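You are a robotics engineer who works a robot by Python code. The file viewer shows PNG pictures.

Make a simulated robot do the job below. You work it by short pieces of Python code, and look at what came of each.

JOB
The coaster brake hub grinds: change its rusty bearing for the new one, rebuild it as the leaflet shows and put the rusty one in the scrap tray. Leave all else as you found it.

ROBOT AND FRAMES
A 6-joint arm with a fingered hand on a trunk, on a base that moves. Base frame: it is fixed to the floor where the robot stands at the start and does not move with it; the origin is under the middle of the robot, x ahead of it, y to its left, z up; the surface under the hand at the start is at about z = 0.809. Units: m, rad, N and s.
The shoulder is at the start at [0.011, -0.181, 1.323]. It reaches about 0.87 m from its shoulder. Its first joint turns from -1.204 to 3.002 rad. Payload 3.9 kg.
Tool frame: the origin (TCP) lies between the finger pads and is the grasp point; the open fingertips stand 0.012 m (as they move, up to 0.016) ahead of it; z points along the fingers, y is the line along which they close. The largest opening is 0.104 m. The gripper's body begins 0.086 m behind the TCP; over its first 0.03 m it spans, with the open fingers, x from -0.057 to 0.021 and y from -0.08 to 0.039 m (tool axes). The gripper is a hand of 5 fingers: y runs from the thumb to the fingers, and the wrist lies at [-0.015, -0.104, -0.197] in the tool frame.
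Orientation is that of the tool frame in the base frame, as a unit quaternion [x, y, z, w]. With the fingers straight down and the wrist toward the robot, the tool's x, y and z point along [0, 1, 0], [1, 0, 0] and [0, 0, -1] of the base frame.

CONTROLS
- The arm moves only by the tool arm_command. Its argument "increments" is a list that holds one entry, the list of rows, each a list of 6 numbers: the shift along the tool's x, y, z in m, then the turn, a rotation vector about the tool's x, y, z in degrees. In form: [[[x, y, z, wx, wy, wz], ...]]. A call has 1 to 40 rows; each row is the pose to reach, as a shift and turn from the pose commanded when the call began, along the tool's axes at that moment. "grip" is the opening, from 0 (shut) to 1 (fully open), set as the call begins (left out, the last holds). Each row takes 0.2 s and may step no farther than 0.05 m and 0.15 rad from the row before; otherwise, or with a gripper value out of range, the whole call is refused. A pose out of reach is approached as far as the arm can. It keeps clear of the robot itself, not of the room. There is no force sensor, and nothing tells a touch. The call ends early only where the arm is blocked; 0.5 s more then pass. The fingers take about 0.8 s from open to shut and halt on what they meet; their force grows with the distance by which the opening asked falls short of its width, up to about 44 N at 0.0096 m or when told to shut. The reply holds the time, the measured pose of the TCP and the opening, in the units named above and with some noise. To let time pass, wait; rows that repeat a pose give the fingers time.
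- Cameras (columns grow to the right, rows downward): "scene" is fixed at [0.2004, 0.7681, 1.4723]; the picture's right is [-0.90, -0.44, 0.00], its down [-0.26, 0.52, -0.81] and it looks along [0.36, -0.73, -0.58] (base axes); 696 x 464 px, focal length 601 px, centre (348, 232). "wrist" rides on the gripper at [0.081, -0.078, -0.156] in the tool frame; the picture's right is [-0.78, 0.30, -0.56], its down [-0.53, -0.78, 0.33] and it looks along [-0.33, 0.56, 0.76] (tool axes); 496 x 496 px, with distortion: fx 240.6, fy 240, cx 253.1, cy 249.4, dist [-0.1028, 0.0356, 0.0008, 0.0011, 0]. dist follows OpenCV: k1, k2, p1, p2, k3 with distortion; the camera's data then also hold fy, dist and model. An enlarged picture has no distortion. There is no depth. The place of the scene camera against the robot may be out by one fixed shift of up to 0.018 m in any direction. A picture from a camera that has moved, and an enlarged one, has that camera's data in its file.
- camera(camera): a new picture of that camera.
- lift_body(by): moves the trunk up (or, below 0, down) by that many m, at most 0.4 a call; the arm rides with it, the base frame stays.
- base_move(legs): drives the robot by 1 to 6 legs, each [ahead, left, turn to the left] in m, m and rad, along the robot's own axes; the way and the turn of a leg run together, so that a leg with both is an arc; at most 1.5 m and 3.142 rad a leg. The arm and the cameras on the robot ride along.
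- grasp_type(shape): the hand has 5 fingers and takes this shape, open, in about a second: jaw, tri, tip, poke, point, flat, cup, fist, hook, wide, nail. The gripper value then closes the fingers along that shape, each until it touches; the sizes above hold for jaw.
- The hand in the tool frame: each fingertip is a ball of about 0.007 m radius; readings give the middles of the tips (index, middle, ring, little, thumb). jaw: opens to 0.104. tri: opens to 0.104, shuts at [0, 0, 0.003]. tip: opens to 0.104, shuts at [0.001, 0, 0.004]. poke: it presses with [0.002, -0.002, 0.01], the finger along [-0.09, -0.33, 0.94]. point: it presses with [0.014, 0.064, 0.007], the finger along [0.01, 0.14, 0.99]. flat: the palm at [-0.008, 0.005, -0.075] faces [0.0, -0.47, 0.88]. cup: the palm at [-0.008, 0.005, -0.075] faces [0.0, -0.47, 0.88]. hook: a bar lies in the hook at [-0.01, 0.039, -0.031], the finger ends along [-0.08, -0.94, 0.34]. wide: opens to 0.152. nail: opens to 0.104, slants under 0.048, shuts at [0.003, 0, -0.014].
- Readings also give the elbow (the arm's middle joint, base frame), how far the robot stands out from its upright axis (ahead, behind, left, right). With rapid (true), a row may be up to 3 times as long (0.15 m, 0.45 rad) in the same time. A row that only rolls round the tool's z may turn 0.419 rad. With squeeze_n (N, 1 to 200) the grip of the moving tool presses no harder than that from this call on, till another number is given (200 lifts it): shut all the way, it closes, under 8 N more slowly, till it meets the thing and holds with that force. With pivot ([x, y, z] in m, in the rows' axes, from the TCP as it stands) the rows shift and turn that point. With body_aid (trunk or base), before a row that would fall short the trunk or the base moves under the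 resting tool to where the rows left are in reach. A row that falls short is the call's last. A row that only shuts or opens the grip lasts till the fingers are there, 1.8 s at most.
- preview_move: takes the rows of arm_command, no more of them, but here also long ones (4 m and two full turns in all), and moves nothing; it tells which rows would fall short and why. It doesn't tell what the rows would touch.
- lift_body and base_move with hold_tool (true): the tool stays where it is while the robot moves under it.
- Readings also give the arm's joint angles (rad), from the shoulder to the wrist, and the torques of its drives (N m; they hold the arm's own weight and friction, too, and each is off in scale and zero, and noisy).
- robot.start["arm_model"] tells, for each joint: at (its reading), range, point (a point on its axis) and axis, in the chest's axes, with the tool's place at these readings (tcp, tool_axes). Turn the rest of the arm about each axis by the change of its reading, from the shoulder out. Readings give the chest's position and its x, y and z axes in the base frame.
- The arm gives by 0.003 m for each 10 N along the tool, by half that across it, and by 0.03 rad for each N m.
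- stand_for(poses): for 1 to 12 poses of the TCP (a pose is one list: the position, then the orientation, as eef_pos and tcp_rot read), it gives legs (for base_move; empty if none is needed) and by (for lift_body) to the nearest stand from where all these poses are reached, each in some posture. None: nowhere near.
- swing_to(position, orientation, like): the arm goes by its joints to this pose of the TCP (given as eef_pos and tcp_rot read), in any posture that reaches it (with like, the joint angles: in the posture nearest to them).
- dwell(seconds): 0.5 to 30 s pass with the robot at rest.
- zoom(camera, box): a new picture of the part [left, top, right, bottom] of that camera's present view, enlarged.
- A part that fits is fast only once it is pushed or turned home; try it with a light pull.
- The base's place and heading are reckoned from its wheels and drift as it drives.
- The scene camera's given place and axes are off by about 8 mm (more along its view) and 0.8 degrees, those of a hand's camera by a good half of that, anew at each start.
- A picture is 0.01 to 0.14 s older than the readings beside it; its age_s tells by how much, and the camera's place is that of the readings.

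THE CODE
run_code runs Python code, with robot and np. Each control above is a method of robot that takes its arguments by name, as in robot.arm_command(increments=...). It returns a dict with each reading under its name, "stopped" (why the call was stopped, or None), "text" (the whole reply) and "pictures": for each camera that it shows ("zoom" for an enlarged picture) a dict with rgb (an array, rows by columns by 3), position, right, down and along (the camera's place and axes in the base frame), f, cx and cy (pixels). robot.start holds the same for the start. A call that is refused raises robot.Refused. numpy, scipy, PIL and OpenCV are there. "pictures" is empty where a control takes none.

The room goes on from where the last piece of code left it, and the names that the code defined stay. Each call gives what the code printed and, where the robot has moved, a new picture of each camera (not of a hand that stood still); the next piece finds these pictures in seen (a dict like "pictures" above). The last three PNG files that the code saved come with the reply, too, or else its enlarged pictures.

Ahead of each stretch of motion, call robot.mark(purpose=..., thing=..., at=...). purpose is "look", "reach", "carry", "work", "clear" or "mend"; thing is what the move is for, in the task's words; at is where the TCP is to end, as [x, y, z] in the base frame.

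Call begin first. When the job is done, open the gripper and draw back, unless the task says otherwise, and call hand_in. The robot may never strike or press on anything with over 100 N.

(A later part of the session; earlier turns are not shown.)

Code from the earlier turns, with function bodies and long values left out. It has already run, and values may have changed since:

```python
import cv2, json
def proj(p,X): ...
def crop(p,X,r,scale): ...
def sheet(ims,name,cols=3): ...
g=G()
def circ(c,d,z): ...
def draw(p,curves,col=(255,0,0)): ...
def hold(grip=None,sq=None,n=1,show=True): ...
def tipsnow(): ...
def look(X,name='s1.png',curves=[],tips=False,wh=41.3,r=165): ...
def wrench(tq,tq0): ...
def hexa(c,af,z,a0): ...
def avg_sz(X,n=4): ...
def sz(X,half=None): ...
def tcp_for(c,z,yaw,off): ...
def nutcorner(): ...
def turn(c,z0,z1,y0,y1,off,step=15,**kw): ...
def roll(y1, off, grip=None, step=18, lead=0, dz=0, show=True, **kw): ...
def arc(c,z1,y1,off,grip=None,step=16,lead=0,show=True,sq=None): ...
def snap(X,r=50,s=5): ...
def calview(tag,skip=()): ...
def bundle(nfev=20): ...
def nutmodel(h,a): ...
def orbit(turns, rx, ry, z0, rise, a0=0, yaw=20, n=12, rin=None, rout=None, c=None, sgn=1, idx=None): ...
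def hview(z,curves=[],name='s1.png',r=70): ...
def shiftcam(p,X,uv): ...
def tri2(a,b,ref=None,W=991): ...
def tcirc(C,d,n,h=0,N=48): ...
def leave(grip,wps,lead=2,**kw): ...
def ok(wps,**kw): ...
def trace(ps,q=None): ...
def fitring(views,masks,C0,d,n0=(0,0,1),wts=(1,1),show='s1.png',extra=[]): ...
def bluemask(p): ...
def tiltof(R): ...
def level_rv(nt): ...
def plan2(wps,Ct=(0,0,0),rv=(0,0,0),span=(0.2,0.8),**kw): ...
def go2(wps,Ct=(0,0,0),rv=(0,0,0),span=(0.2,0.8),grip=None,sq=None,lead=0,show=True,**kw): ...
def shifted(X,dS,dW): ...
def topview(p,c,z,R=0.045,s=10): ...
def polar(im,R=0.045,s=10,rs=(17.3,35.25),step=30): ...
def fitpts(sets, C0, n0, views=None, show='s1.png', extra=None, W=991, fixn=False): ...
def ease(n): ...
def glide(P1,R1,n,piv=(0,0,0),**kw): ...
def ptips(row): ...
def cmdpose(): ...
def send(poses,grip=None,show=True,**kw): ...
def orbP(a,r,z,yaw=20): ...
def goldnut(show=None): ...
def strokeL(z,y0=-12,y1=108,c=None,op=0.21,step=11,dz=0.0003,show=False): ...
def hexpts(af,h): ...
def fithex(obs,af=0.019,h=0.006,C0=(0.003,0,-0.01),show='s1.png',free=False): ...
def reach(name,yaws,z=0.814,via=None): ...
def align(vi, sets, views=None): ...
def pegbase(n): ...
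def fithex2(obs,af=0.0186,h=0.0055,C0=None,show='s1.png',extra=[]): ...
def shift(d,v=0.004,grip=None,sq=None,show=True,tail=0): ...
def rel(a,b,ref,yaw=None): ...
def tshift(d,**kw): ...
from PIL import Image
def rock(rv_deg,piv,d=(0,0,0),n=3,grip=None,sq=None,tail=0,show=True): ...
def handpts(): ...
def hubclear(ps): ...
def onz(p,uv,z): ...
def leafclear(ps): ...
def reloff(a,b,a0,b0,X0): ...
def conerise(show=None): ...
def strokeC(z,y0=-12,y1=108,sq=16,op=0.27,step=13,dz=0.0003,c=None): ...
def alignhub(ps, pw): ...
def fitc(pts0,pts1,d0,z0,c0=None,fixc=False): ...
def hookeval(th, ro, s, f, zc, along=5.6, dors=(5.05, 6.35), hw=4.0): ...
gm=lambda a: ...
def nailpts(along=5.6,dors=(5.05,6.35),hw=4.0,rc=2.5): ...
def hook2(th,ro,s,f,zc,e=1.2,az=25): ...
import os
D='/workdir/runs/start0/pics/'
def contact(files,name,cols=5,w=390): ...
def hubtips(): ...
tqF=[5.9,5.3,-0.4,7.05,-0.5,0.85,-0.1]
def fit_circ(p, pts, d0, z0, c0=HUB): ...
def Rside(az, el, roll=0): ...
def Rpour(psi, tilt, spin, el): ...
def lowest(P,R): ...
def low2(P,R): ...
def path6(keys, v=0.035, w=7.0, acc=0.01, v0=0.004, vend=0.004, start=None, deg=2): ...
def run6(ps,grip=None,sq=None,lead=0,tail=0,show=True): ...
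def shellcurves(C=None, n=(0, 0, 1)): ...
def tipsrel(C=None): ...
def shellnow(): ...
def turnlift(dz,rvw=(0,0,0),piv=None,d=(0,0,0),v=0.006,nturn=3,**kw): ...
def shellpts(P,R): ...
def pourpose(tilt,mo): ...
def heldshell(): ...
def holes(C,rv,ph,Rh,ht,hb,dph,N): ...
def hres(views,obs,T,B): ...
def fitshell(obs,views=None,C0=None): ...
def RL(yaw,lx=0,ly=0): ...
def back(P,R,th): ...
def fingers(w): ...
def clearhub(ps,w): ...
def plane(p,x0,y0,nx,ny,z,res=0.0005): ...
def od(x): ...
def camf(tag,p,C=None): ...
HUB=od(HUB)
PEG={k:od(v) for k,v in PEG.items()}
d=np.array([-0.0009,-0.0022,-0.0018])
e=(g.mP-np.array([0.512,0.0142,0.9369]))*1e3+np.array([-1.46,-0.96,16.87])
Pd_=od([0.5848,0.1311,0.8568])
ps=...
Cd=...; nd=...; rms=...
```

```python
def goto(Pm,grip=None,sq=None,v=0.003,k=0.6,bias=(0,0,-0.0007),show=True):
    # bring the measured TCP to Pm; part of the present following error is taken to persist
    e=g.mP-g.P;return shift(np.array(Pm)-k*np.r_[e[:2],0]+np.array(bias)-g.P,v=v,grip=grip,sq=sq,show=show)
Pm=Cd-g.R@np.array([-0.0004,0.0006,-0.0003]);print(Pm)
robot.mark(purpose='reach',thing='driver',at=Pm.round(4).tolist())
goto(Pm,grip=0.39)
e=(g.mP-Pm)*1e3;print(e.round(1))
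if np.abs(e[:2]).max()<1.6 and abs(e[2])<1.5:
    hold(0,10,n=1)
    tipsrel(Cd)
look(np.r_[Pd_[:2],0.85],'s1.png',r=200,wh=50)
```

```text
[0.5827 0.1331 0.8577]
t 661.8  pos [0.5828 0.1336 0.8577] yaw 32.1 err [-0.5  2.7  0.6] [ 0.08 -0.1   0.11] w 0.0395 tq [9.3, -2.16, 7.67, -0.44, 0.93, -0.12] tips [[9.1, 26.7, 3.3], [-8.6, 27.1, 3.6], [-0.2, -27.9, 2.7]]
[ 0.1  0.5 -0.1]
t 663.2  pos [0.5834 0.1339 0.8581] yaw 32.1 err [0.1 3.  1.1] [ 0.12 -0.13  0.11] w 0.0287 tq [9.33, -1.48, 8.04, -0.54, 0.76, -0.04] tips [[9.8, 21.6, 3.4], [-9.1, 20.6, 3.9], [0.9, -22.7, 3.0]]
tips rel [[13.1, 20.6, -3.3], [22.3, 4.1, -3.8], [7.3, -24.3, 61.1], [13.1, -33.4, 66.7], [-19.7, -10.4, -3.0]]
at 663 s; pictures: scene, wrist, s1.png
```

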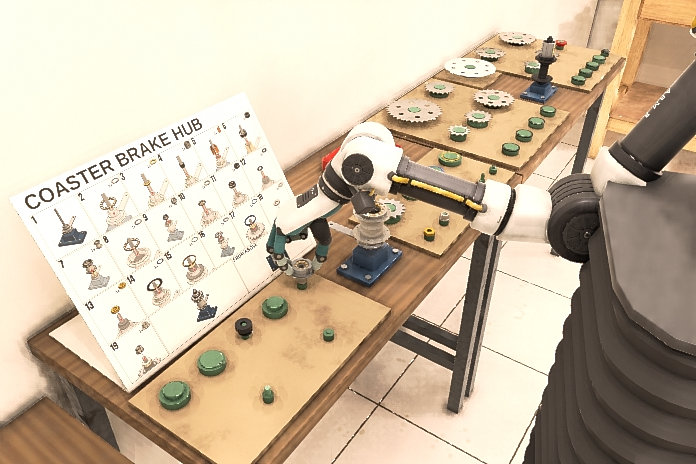

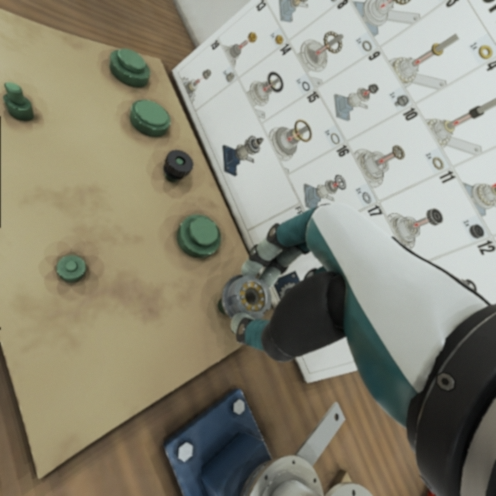

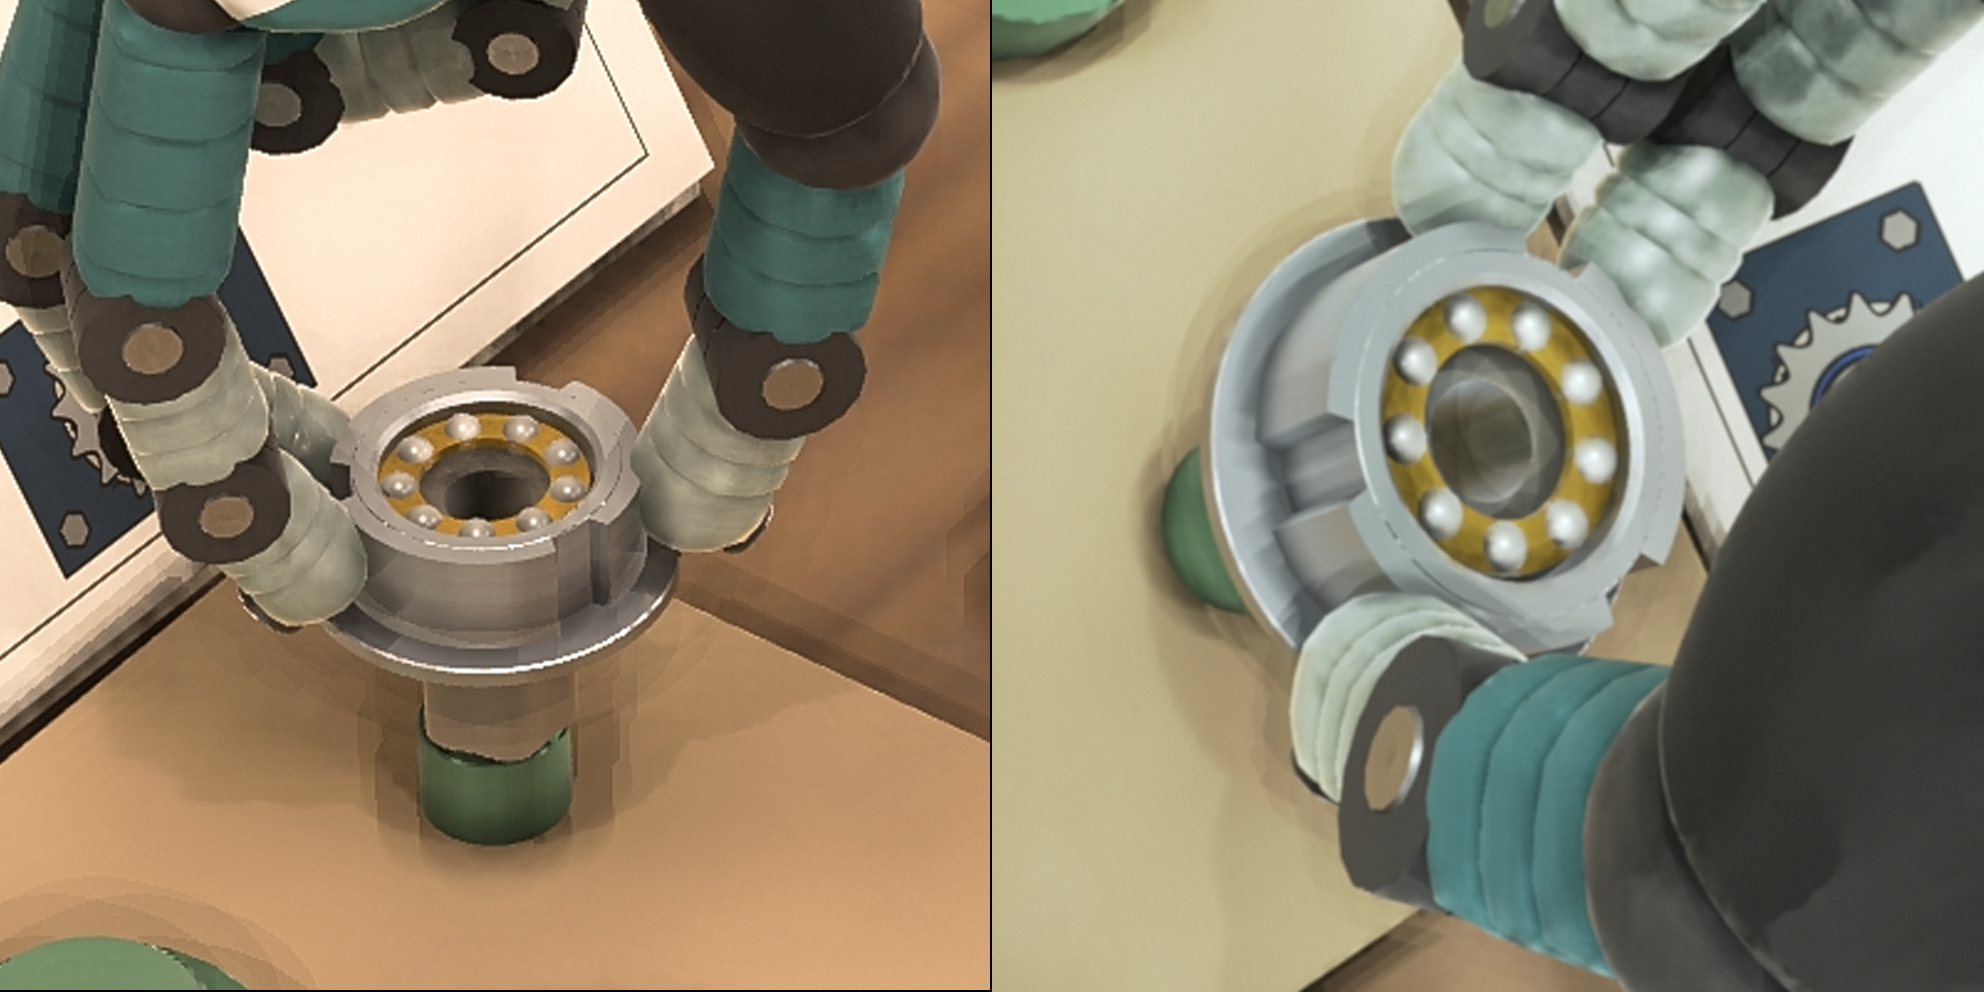

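```python
CD=np.array([-0.0002,-0.0006,0.0001])
c0=g.P+g.R@CD
ps=plan2([(*(c0[:2]+[0,0.001]),0.880,32,0.007),(*c0[:2],0.96,32),(0.545,0.068,1.03,24),(*HUB,1.028,20,0.02),(*HUB,1.0125,20,0.005)],CD,blend=0.03,vend=0.002)
print(len(ps),trace(ps)[:3],[(round(np.linalg.norm(P[:2]-HUB)*1e3),round((P[2]-0.0385-0.970)*1e3)) for P,R in ps])
robot.mark(purpose='carry',thing='driver',at=ps[-1][0].round(4).tolist())
run6(ps)
look(np.r_[HUB,0.988],'s1.png',r=200,wh=60)
```

```text
16 (np.float64(7.70681940465747e-05), np.float64(0.12289736932068007), np.float64(1.2179324964855194)) [(137, -145), (137, -138), (137, -131), (137, -122), (137, -103), (136, -72), (122, -36), (95, -9), (71, 11), (52, 19), (33, 21), (13, 20), (3, 18), (1, 13), (1, 9), (1, 4)]
t 666.8  pos [0.5109 0.0168 1.0108] yaw 20.4 err [-1.2  1.6 -1.8] [-0.06  0.24  0.38] w 0.028 tq [8.18, 4.63, 6.78, -0.57, 1.1, -0.12] tips [[8.8, 19.8, 3.7], [-9.1, 20.6, 3.9], [-1.1, -22.3, 3.5]]
at 667 s; pictures: scene, wrist, s1.png
```

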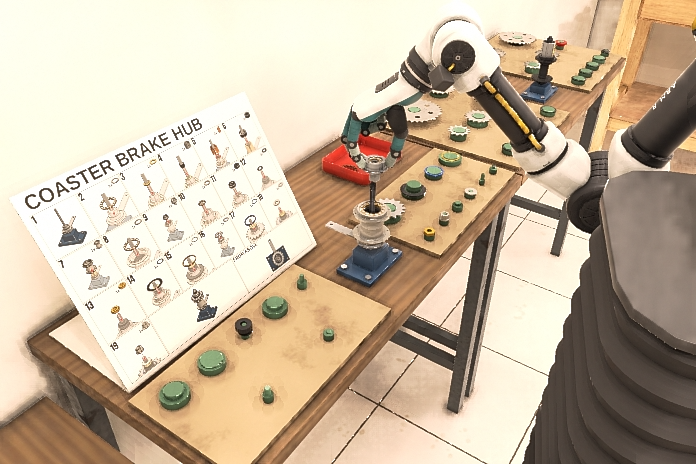

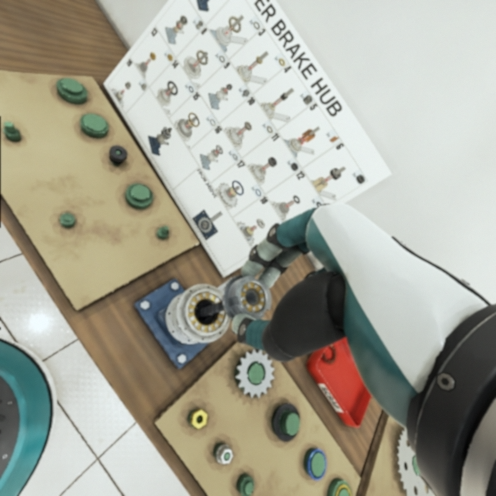

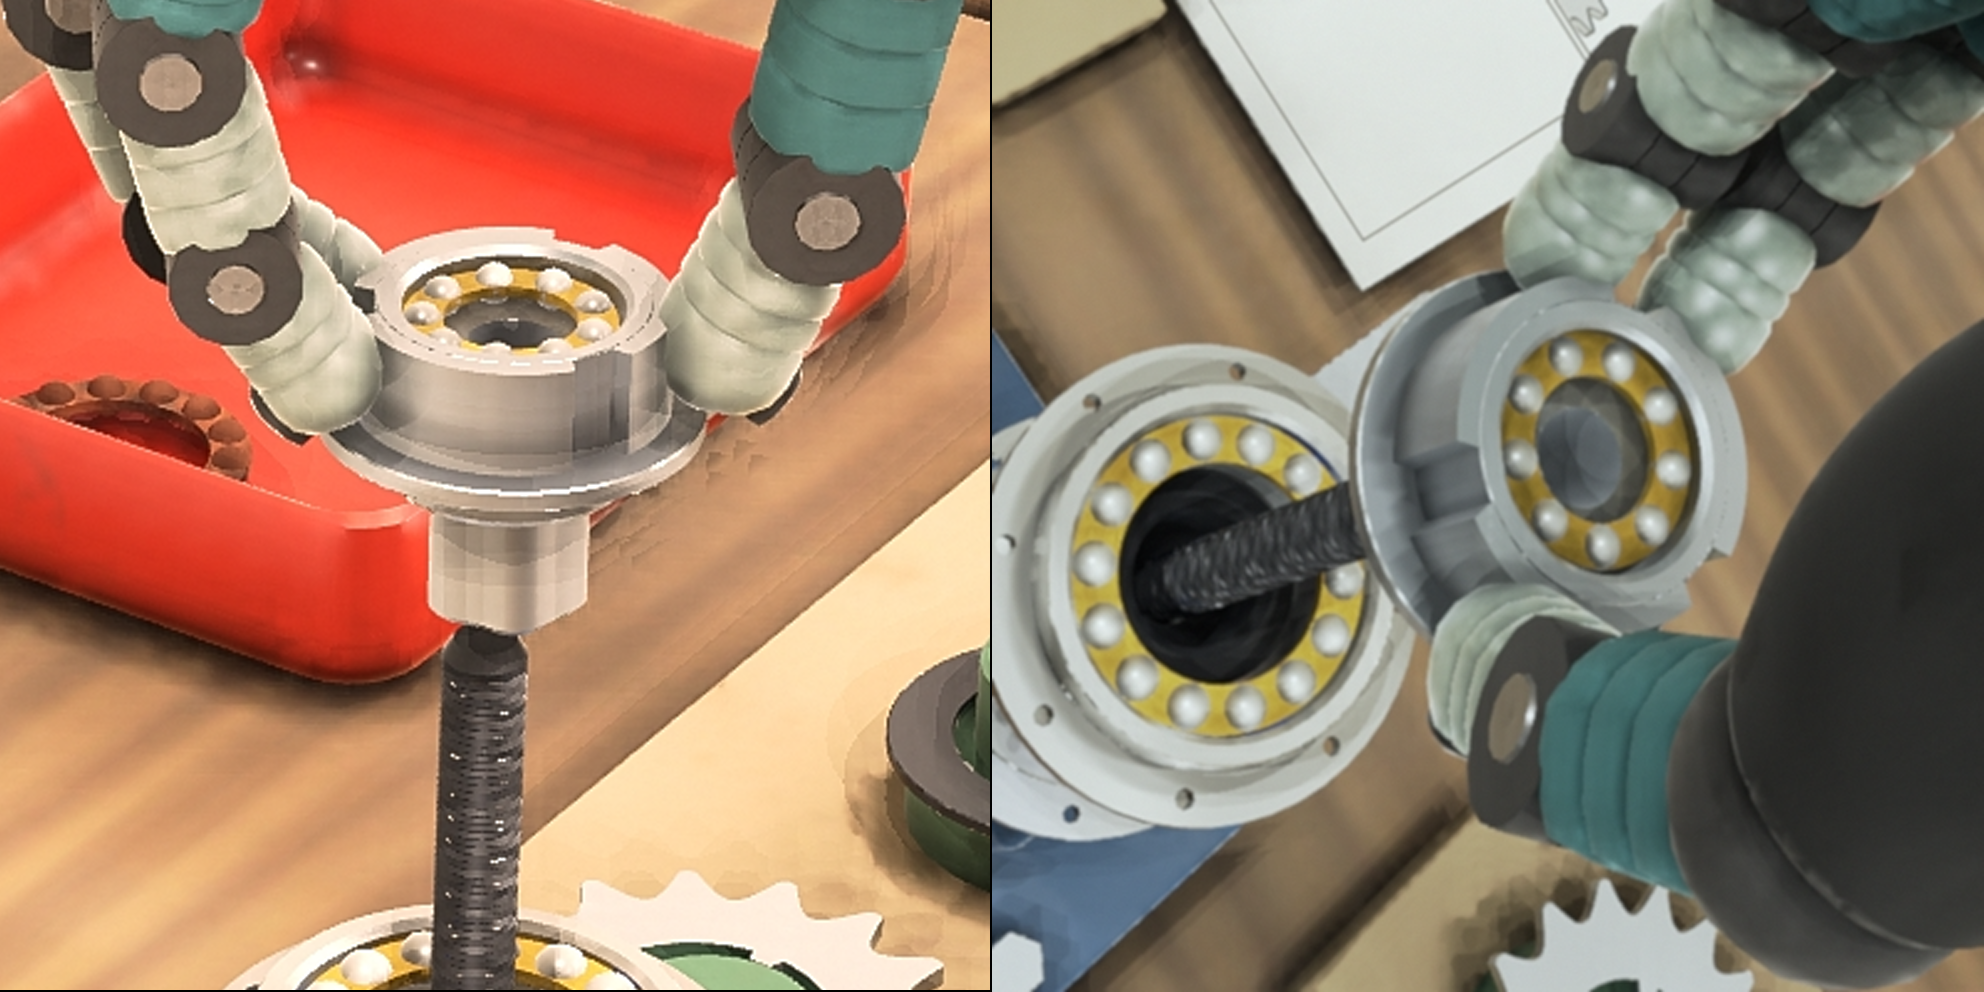

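```python
p=dict(g.views[0]);u=proj(p,np.r_[HUB,0.970][None])[0];print('scene axle pred',u);p['cx']+=486-u[0];p['cy']+=-1.5;g.views[0]=p
align(1,[(circ(HUB,0.0356,0.9177),[(1203,438),(1256,444),(1301,472),(1329,633),(1296,680),(1245,707),(1187,705),(1137,677),(1103,626),(1094,563),(1112,503),(1151,460)])])
print('axle line',proj(g.views[1],np.array([[*HUB,0.92],[*HUB,0.94],[*HUB,0.955]]))+[991,0])
Cd,nd,rms=fitpts([(0,0.0346,0,[(358,288),(400,245),(470,229),(540,229),(630,255),(668,290),(655,335),(560,371),(480,374),(400,350)]),(1,0.0346,0,[(1457,425),(1470,345),(1520,290),(1590,278),(1695,335),(1742,430),(1738,520),(1665,620),(1600,625),(1520,575),(1485,525)]),(0,0.042,-0.012,[(330,440),(400,478),(510,495),(640,472),(703,415)]),(1,0.042,-0.012,[(1356,470),(1375,360),(1440,290),(1385,570)])],g.mP+g.mR@CD,(0,0,1),show='s2.png')
print((Cd-np.r_[HUB,0.934])*1e3,np.degrees(nd[:2]),rms,'stub',((Cd-nd*0.0385)-np.r_[HUB,0.970])*1e3)
print('rel tool',(g.mR.T@(Cd-g.mP)*1e3).round(1))
```

```text
scene axle pred [489.622  637.9283]
view 1 shift px [-3.3 -7.7] rms 0.7
axle line [[1229.6351  567.8013]
 [1294.1904  545.2037]
 [1348.2469  526.2811]]
[-1.049 -0.46  77.682] [ 2.9779 -1.3786] 0.3152623777571626 stub [-3.05    0.4664  3.2452]
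rel tool [-2.2 -1.2 -0.8]
at 667 s; pictures: s2.png
```

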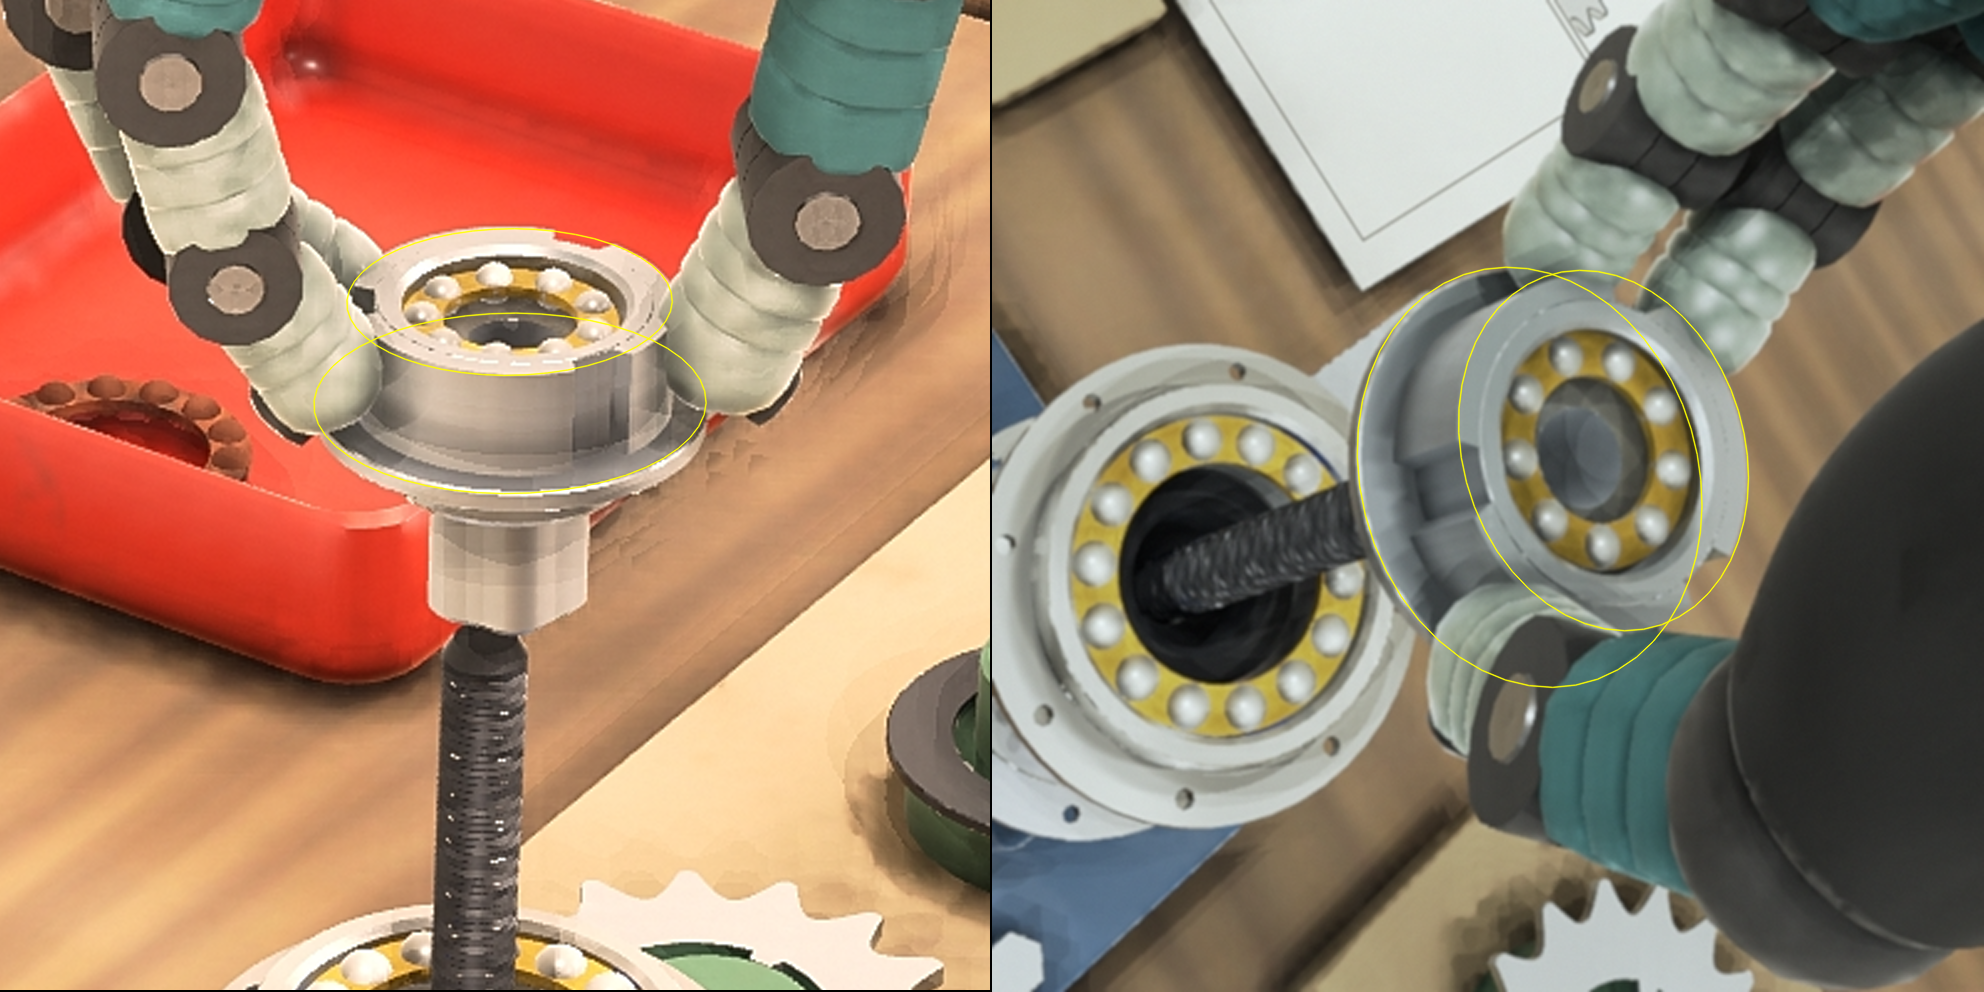

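```python
nD=g.mR.T@nd;cD=g.mR.T@(Cd-g.mP)
def drv():
    C=g.mP+g.mR@cD;n=g.mR@nD;s=((C-n*0.0385)-np.r_[HUB,0.970])*1e3;print('top',((C-np.r_[HUB,0.934])*1e3).round(1),'stub',s.round(1),'n',np.degrees(n[:2]).round(1));return s
robot.mark(purpose='carry',thing='driver',at=[*HUB.round(4),0.9335])
turnlift(-0.0015,np.degrees(np.cross(nd,[0,0,1.]))*0.9,piv=Cd+(g.P-g.mP),d=[0.0006,0.0007,0],nturn=3)
s=drv();tqs=list(g.r['joint torques'])
if np.hypot(*s[:2])<1.3:
    turnlift(-0.012,d=[-s[0]*5e-4,-s[1]*5e-4,0],v=0.002,nturn=2);s=drv();print(wrench(g.r['joint torques'],tqs))
look(np.r_[HUB,0.982],'s1.png',r=200,wh=60)
```

```text
t 667.6  pos [0.5122 0.0179 1.0106] yaw 20.3 err [-0.6  2.1 -0.5] [ 0.26 -0.01  0.24] w 0.028 tq [7.32, 3.37, 7.26, -0.61, 1.2, -0.08] tips [[8.8, 19.8, 3.7], [-9.1, 20.6, 3.9], [-1.1, -22.3, 3.5]]
top [ 0.2  0.7 77.5] stub [0.2 1.  3. ] n [ 0.  -0.5]
t 669.3  pos [0.5113 0.0169 0.9991] yaw 20.3 err [-1.3  1.5  0.1] [0.25 0.13 0.23] w 0.028 tq [7.89, 3.1, 6.57, -0.5, 1.65, -0.13] tips [[8.8, 19.8, 3.7], [-9.1, 20.6, 3.9], [-1.1, -22.3, 3.5]]
top [-0.6 -0.4 66. ] stub [-0.8 -0.  -8.5] n [ 0.2 -0.5]
[ 3.3868  0.5424 -1.829   0.0651]
at 669 s; pictures: scene, wrist, s1.png
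```

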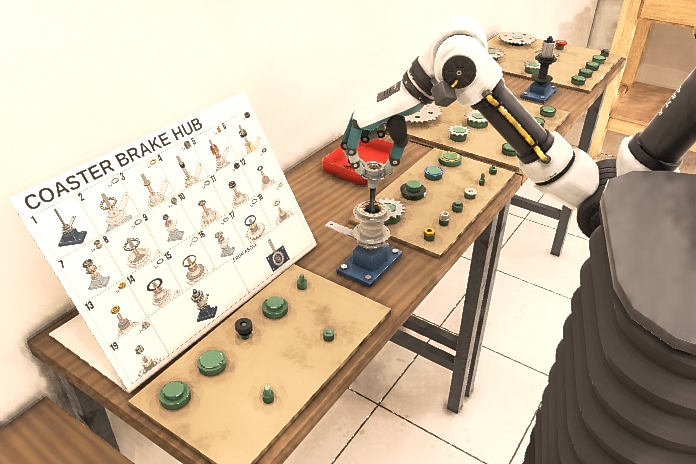

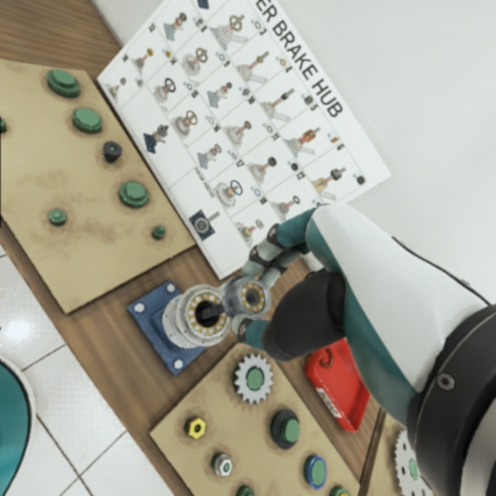

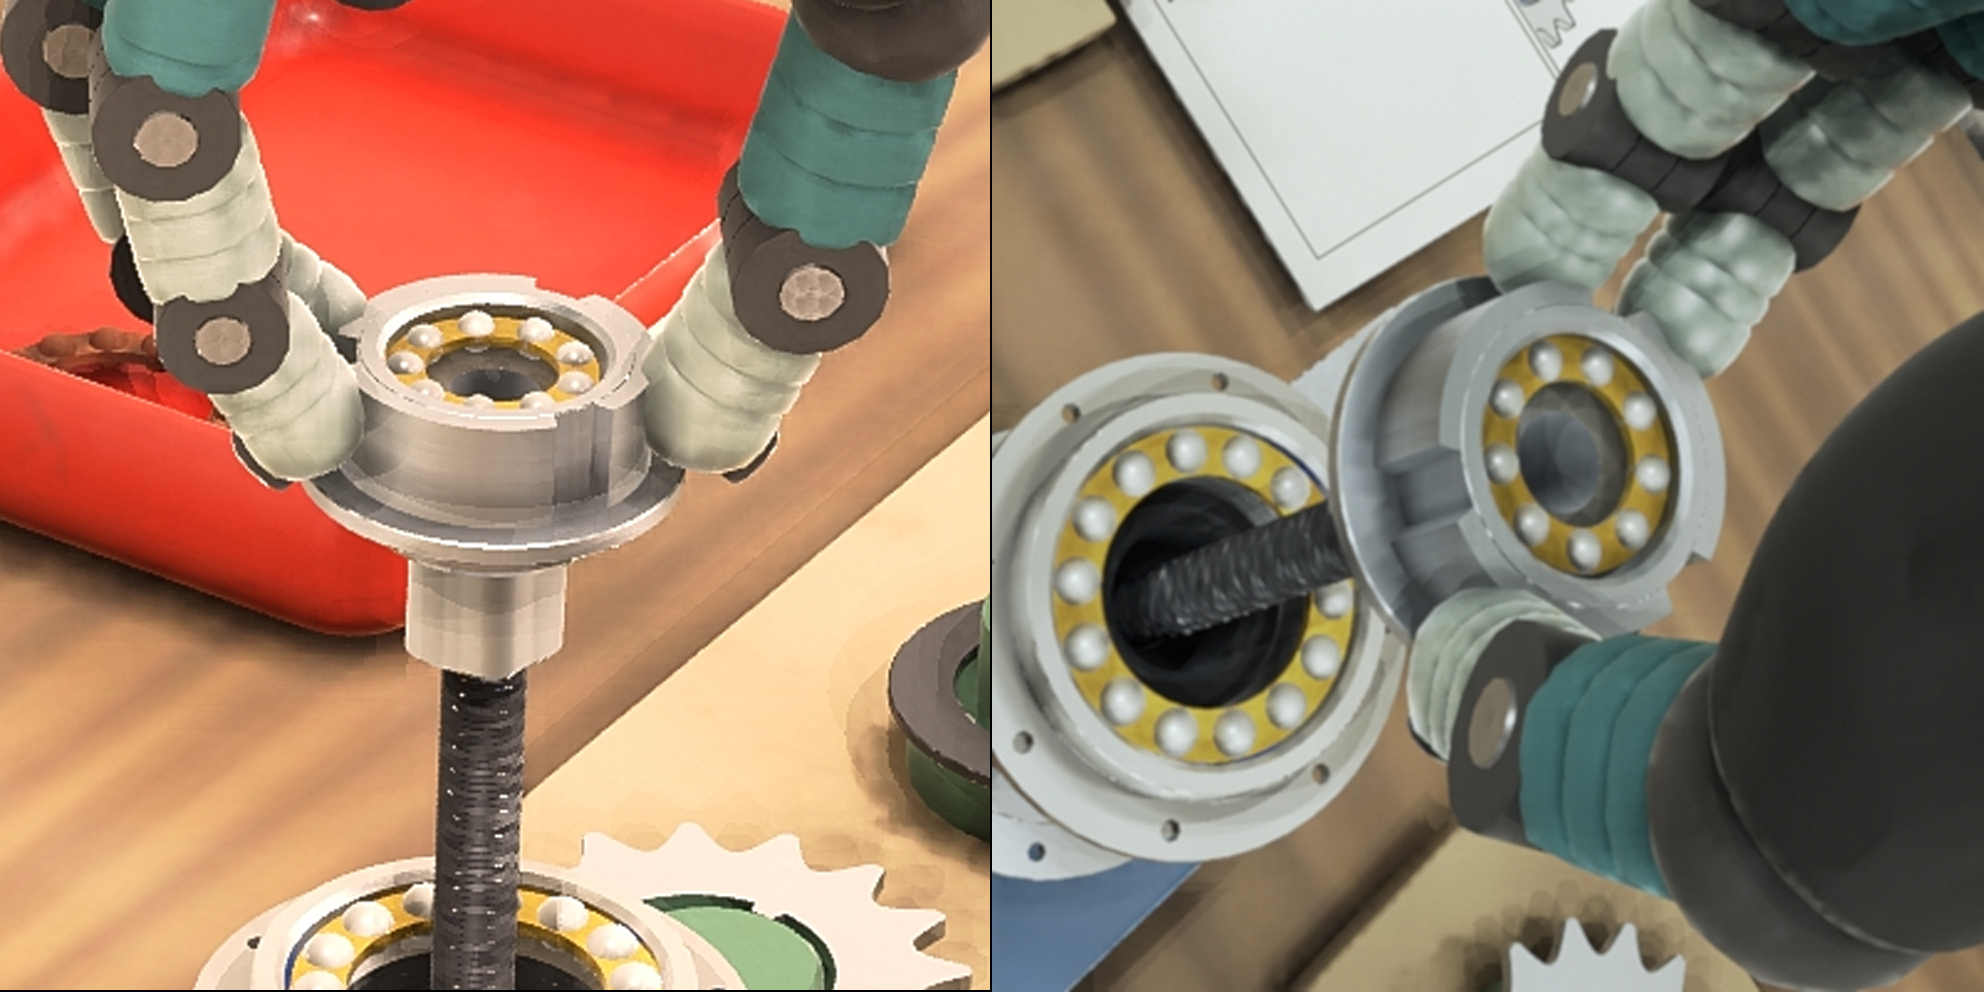

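```python
P0=g.P.copy();dz=[2,6,12,19,27,35,42,47,51,54,57,60,62.5,65,67]
ps=[(P0+np.array([0.0003,0.0003,0])*min(1,i/3)-[0,0,z*1e-3],g.R) for i,z in enumerate(dz)]
run6(ps);drv();print(wrench(g.r['joint torques'],tqF))
look(np.r_[HUB,0.930],'s1.png',curves=[circ(HUB,0.0346,0.934),circ(HUB,0.042,0.9222)],r=170,wh=50)
```

```text
t 672.5  pos [0.5128 0.017  0.9343] yaw 20.3 err [-0.1  1.3  2.3] [ 0.34 -0.08  0.27] w 0.0276 tq [5.51, 3.15, 6.07, -0.7, 1.0, -0.15] tips [[8.0, 20.4, 4.1], [-9.1, 20.6, 3.9], [-0.6, -23.2, 2.8]]
top [ 0.8 -0.3  1.2] stub [  0.8   0.1 -73.3] n [-0.  -0.6]
[ 2.674  -0.71   -2.8273 -0.0128]
at 673 s; pictures: scene, wrist, s1.png
```

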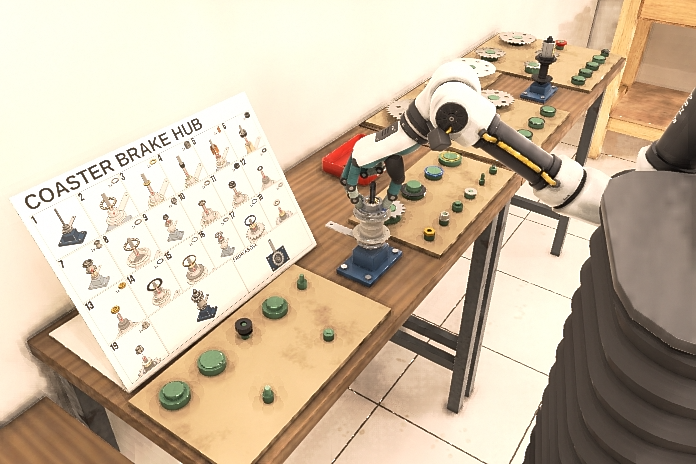

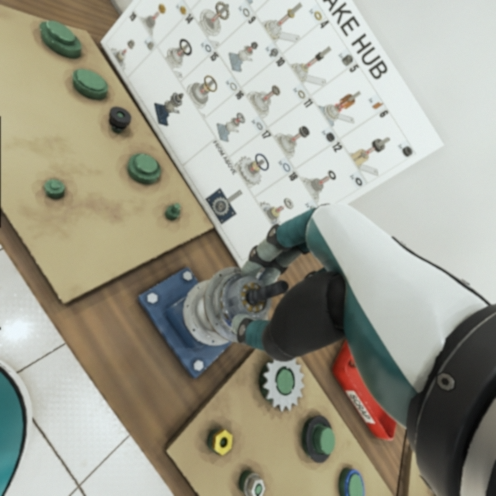

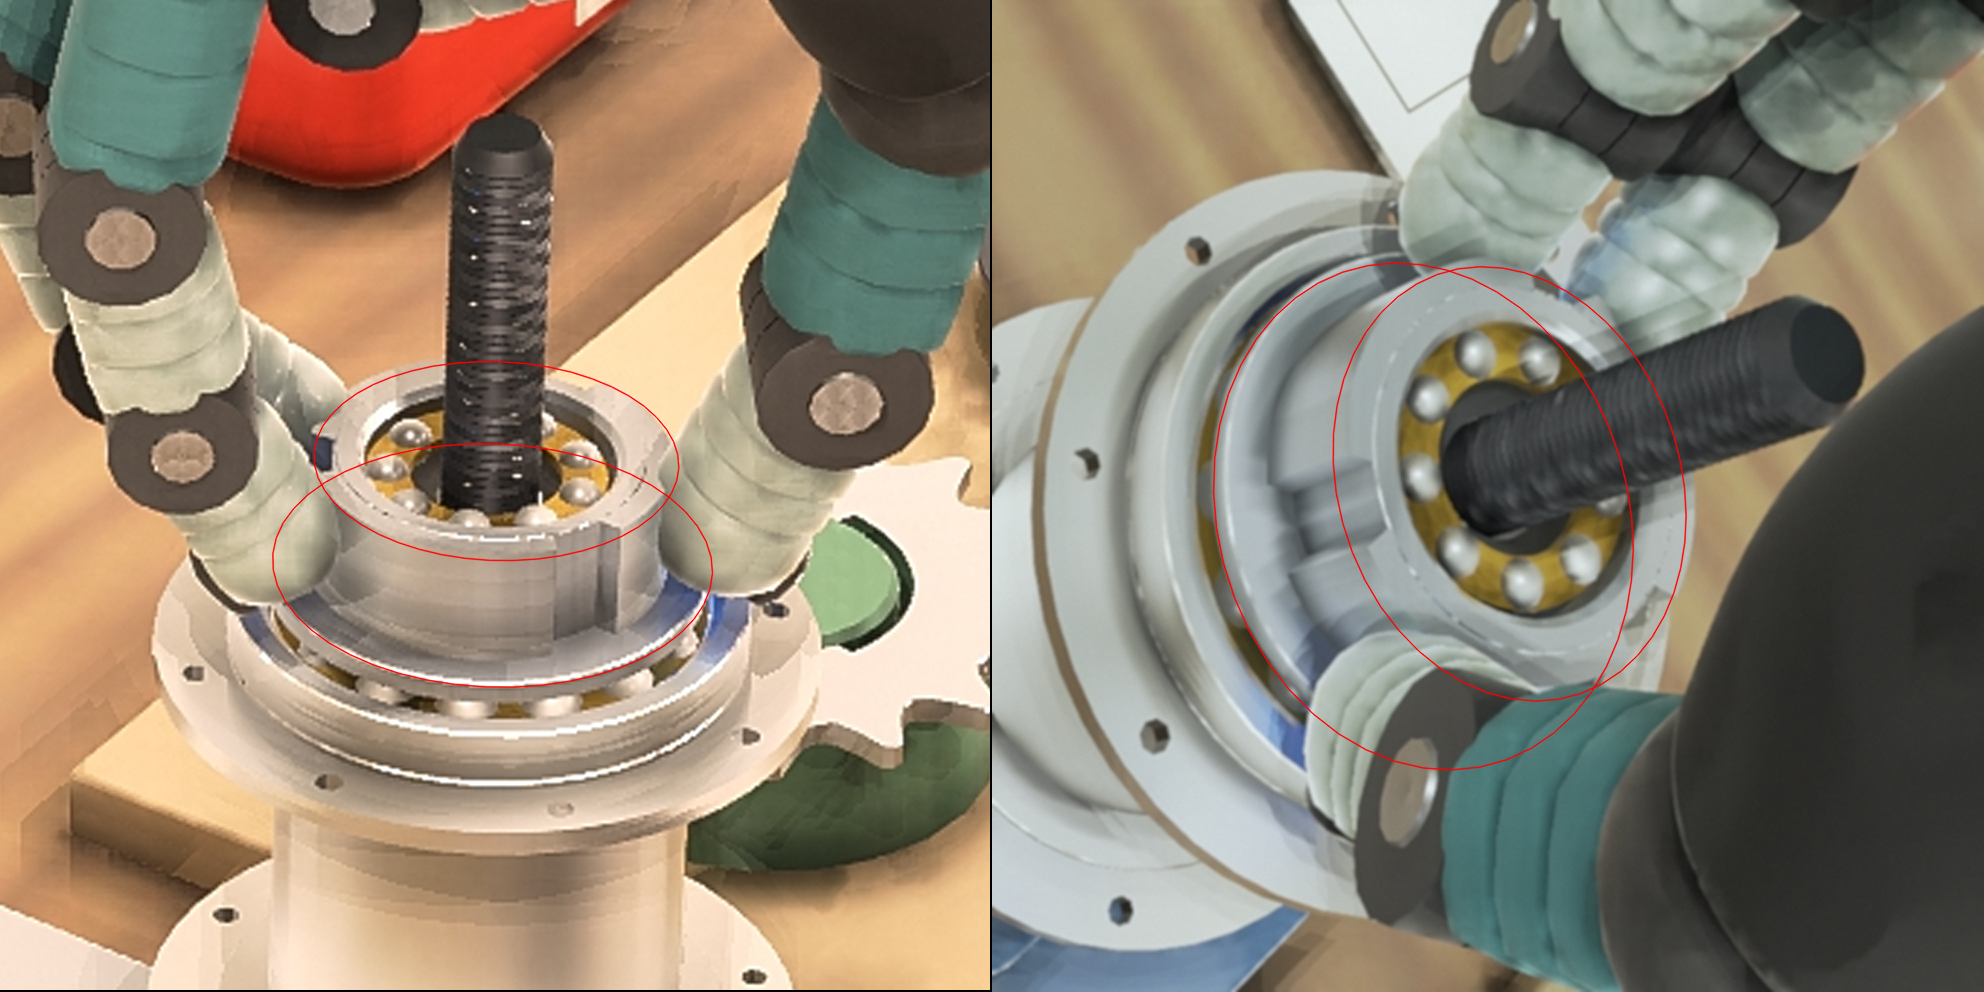

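```python
robot.mark(purpose='clear',thing='driver',at=g.P.round(4).tolist())
hold(0.38,n=1)
def scenezooms():
    o=[]
    for f in sorted([f for f in os.listdir(D) if f.endswith('_zoom.json')],key=lambda f:int(f.split('_')[0])):
        j=json.load(open(D+f))
        if abs(j['position'][1]-0.7681)<1e-3:o.append((f[:-5],j))
    return o
def loadpic(name):
    j=json.load(open(D+name+'.json'));p={k:(np.array(v) if isinstance(v,list) else v) for k,v in j.items()};p['rgb']=np.array(Image.open(D+name+'.png').convert('RGB'));return p
def hubcrop(p,z=0.93,r=150,k=None):return crop(camf('S',p),np.r_[HUB,z],r,k or 495/r)
HZ=[]
for nme,j in scenezooms():
    u=proj(camf('S',{k:(np.array(v) if isinstance(v,list) else v) for k,v in j.items()}),np.r_[HUB,0.935][None])[0]
    if 200<u[0]<500 and 120<u[1]<340 and j['f']>3000:HZ.append(nme)
print(len(HZ))
sel=[n for n in HZ if 1480<int(n.split('_')[0])<1745];print(sel)
contact([n+'.png' for n in sel],'s2.png',cols=5,w=395)
```

```text
t 673.9  pos [0.5132 0.0166 0.9312] yaw 20.2 err [ 0.2  0.9 -0.8] [ 0.3  -0.05  0.2 ] w 0.0388 tq [6.58, 3.22, 7.48, -0.52, 0.92, -0.11] tips [[8.2, 26.7, 4.2], [-9.2, 26.6, 3.7], [-0.1, -27.6, 3.2]]
198
['1484_zoom', '1493_zoom', '1502_zoom', '1503_zoom', '1516_zoom', '1523_zoom', '1532_zoom', '1540_zoom', '1572_zoom', '1580_zoom', '1587_zoom', '1592_zoom', '1633_zoom', '1640_zoom', '1645_zoom', '1652_zoom', '1686_zoom', '1697_zoom', '1703_zoom', '1740_zoom']
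at 674 s; pictures: scene, wrist, s2.png
```

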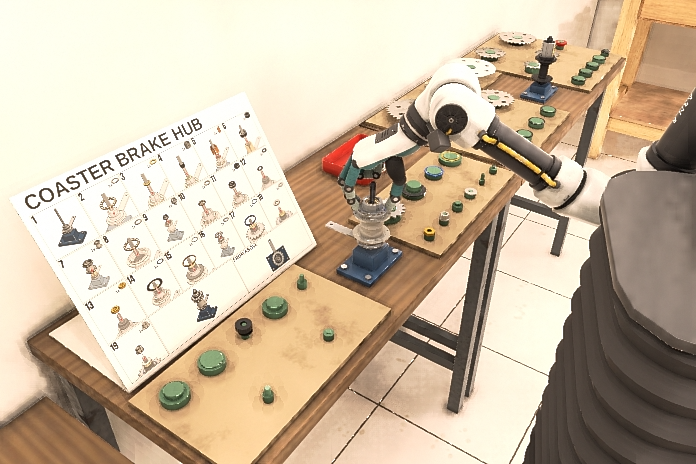

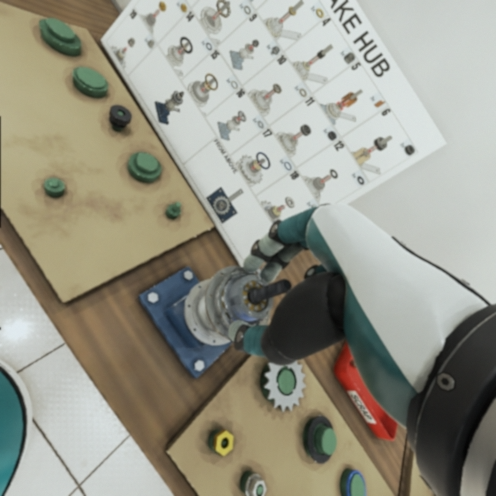

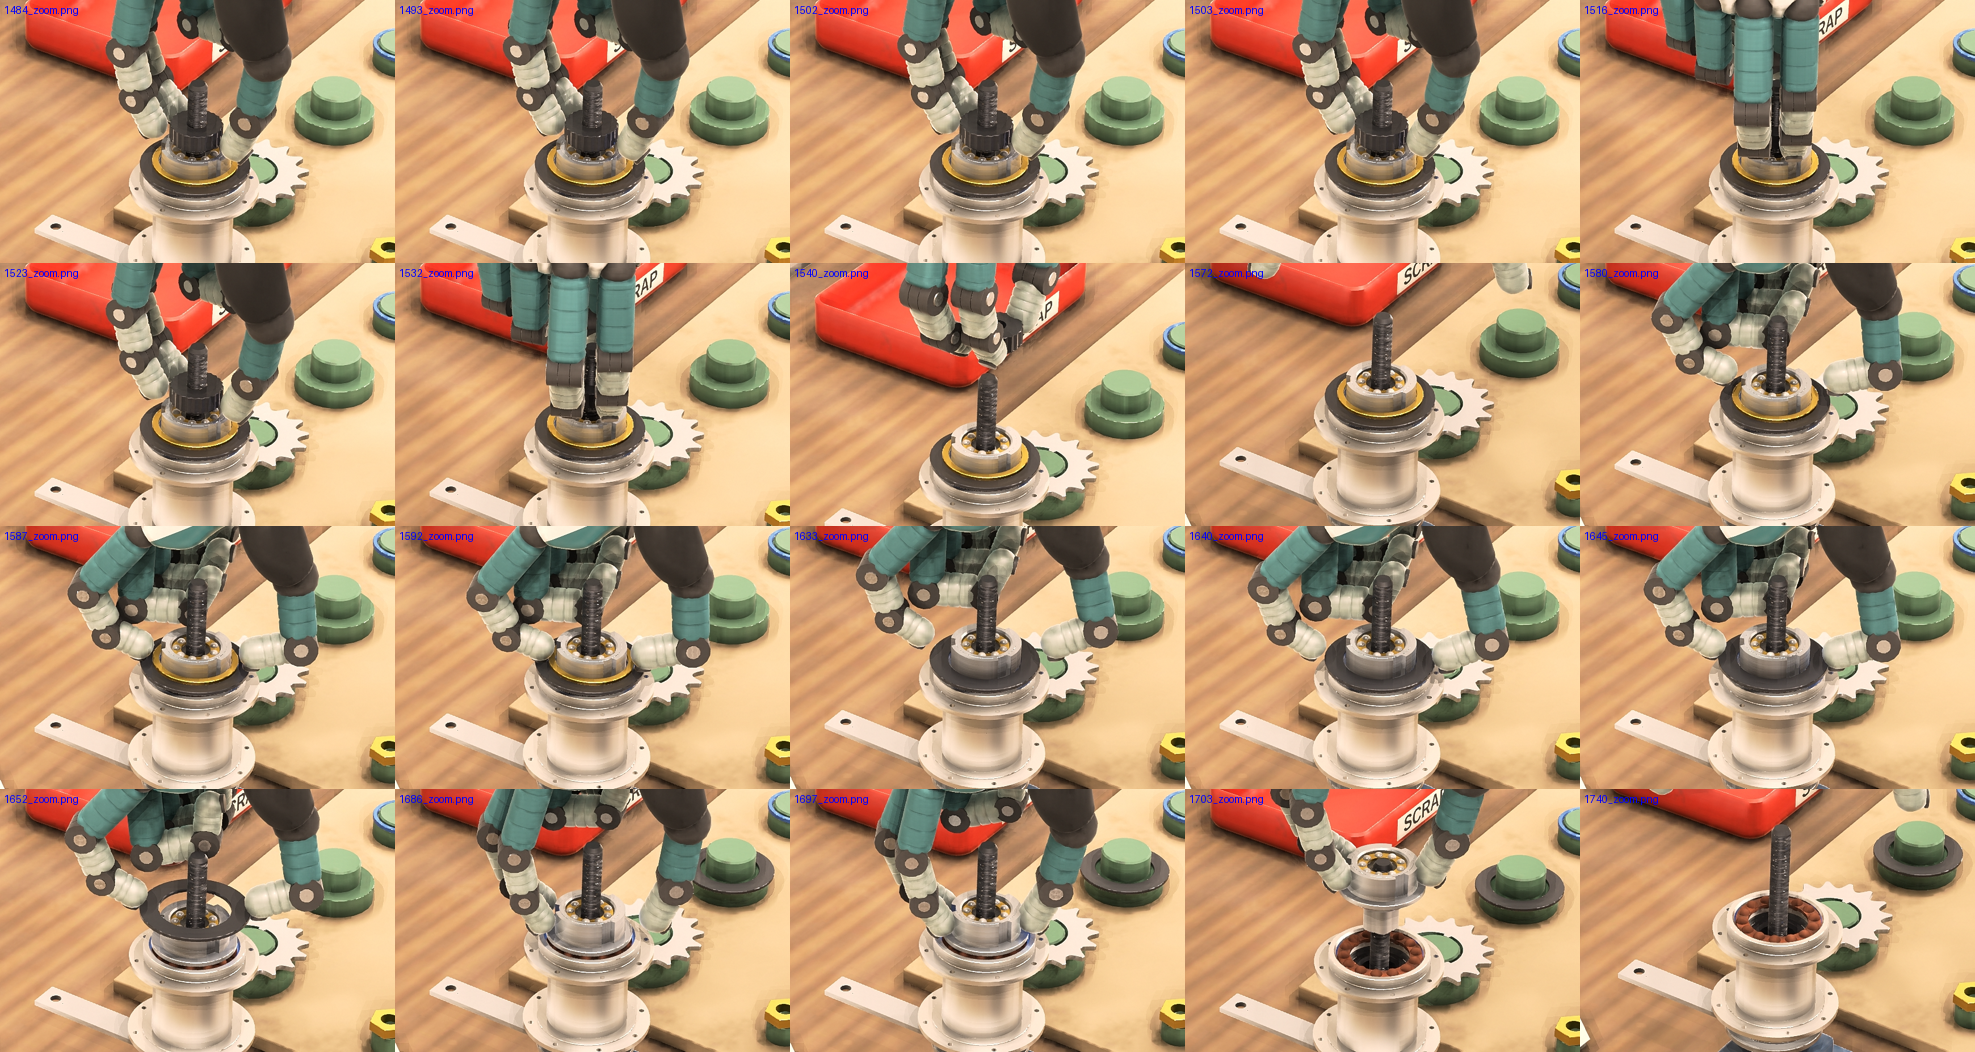

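```python
def versus(name,curves,z=0.93,r=130,out='s2.png'):
    a=hubcrop(loadpic(name),z,r);b=hubcrop(sz(np.r_[HUB,z]),z,r);sheet([draw(a,curves),draw(b,curves)],out)
versus('1686_zoom',[circ(HUB,0.0346,0.934),circ(HUB,0.042,0.9222),circ(HUB,0.0642,0.9128)])
```

```text
at 674 s; pictures: s2.png
```

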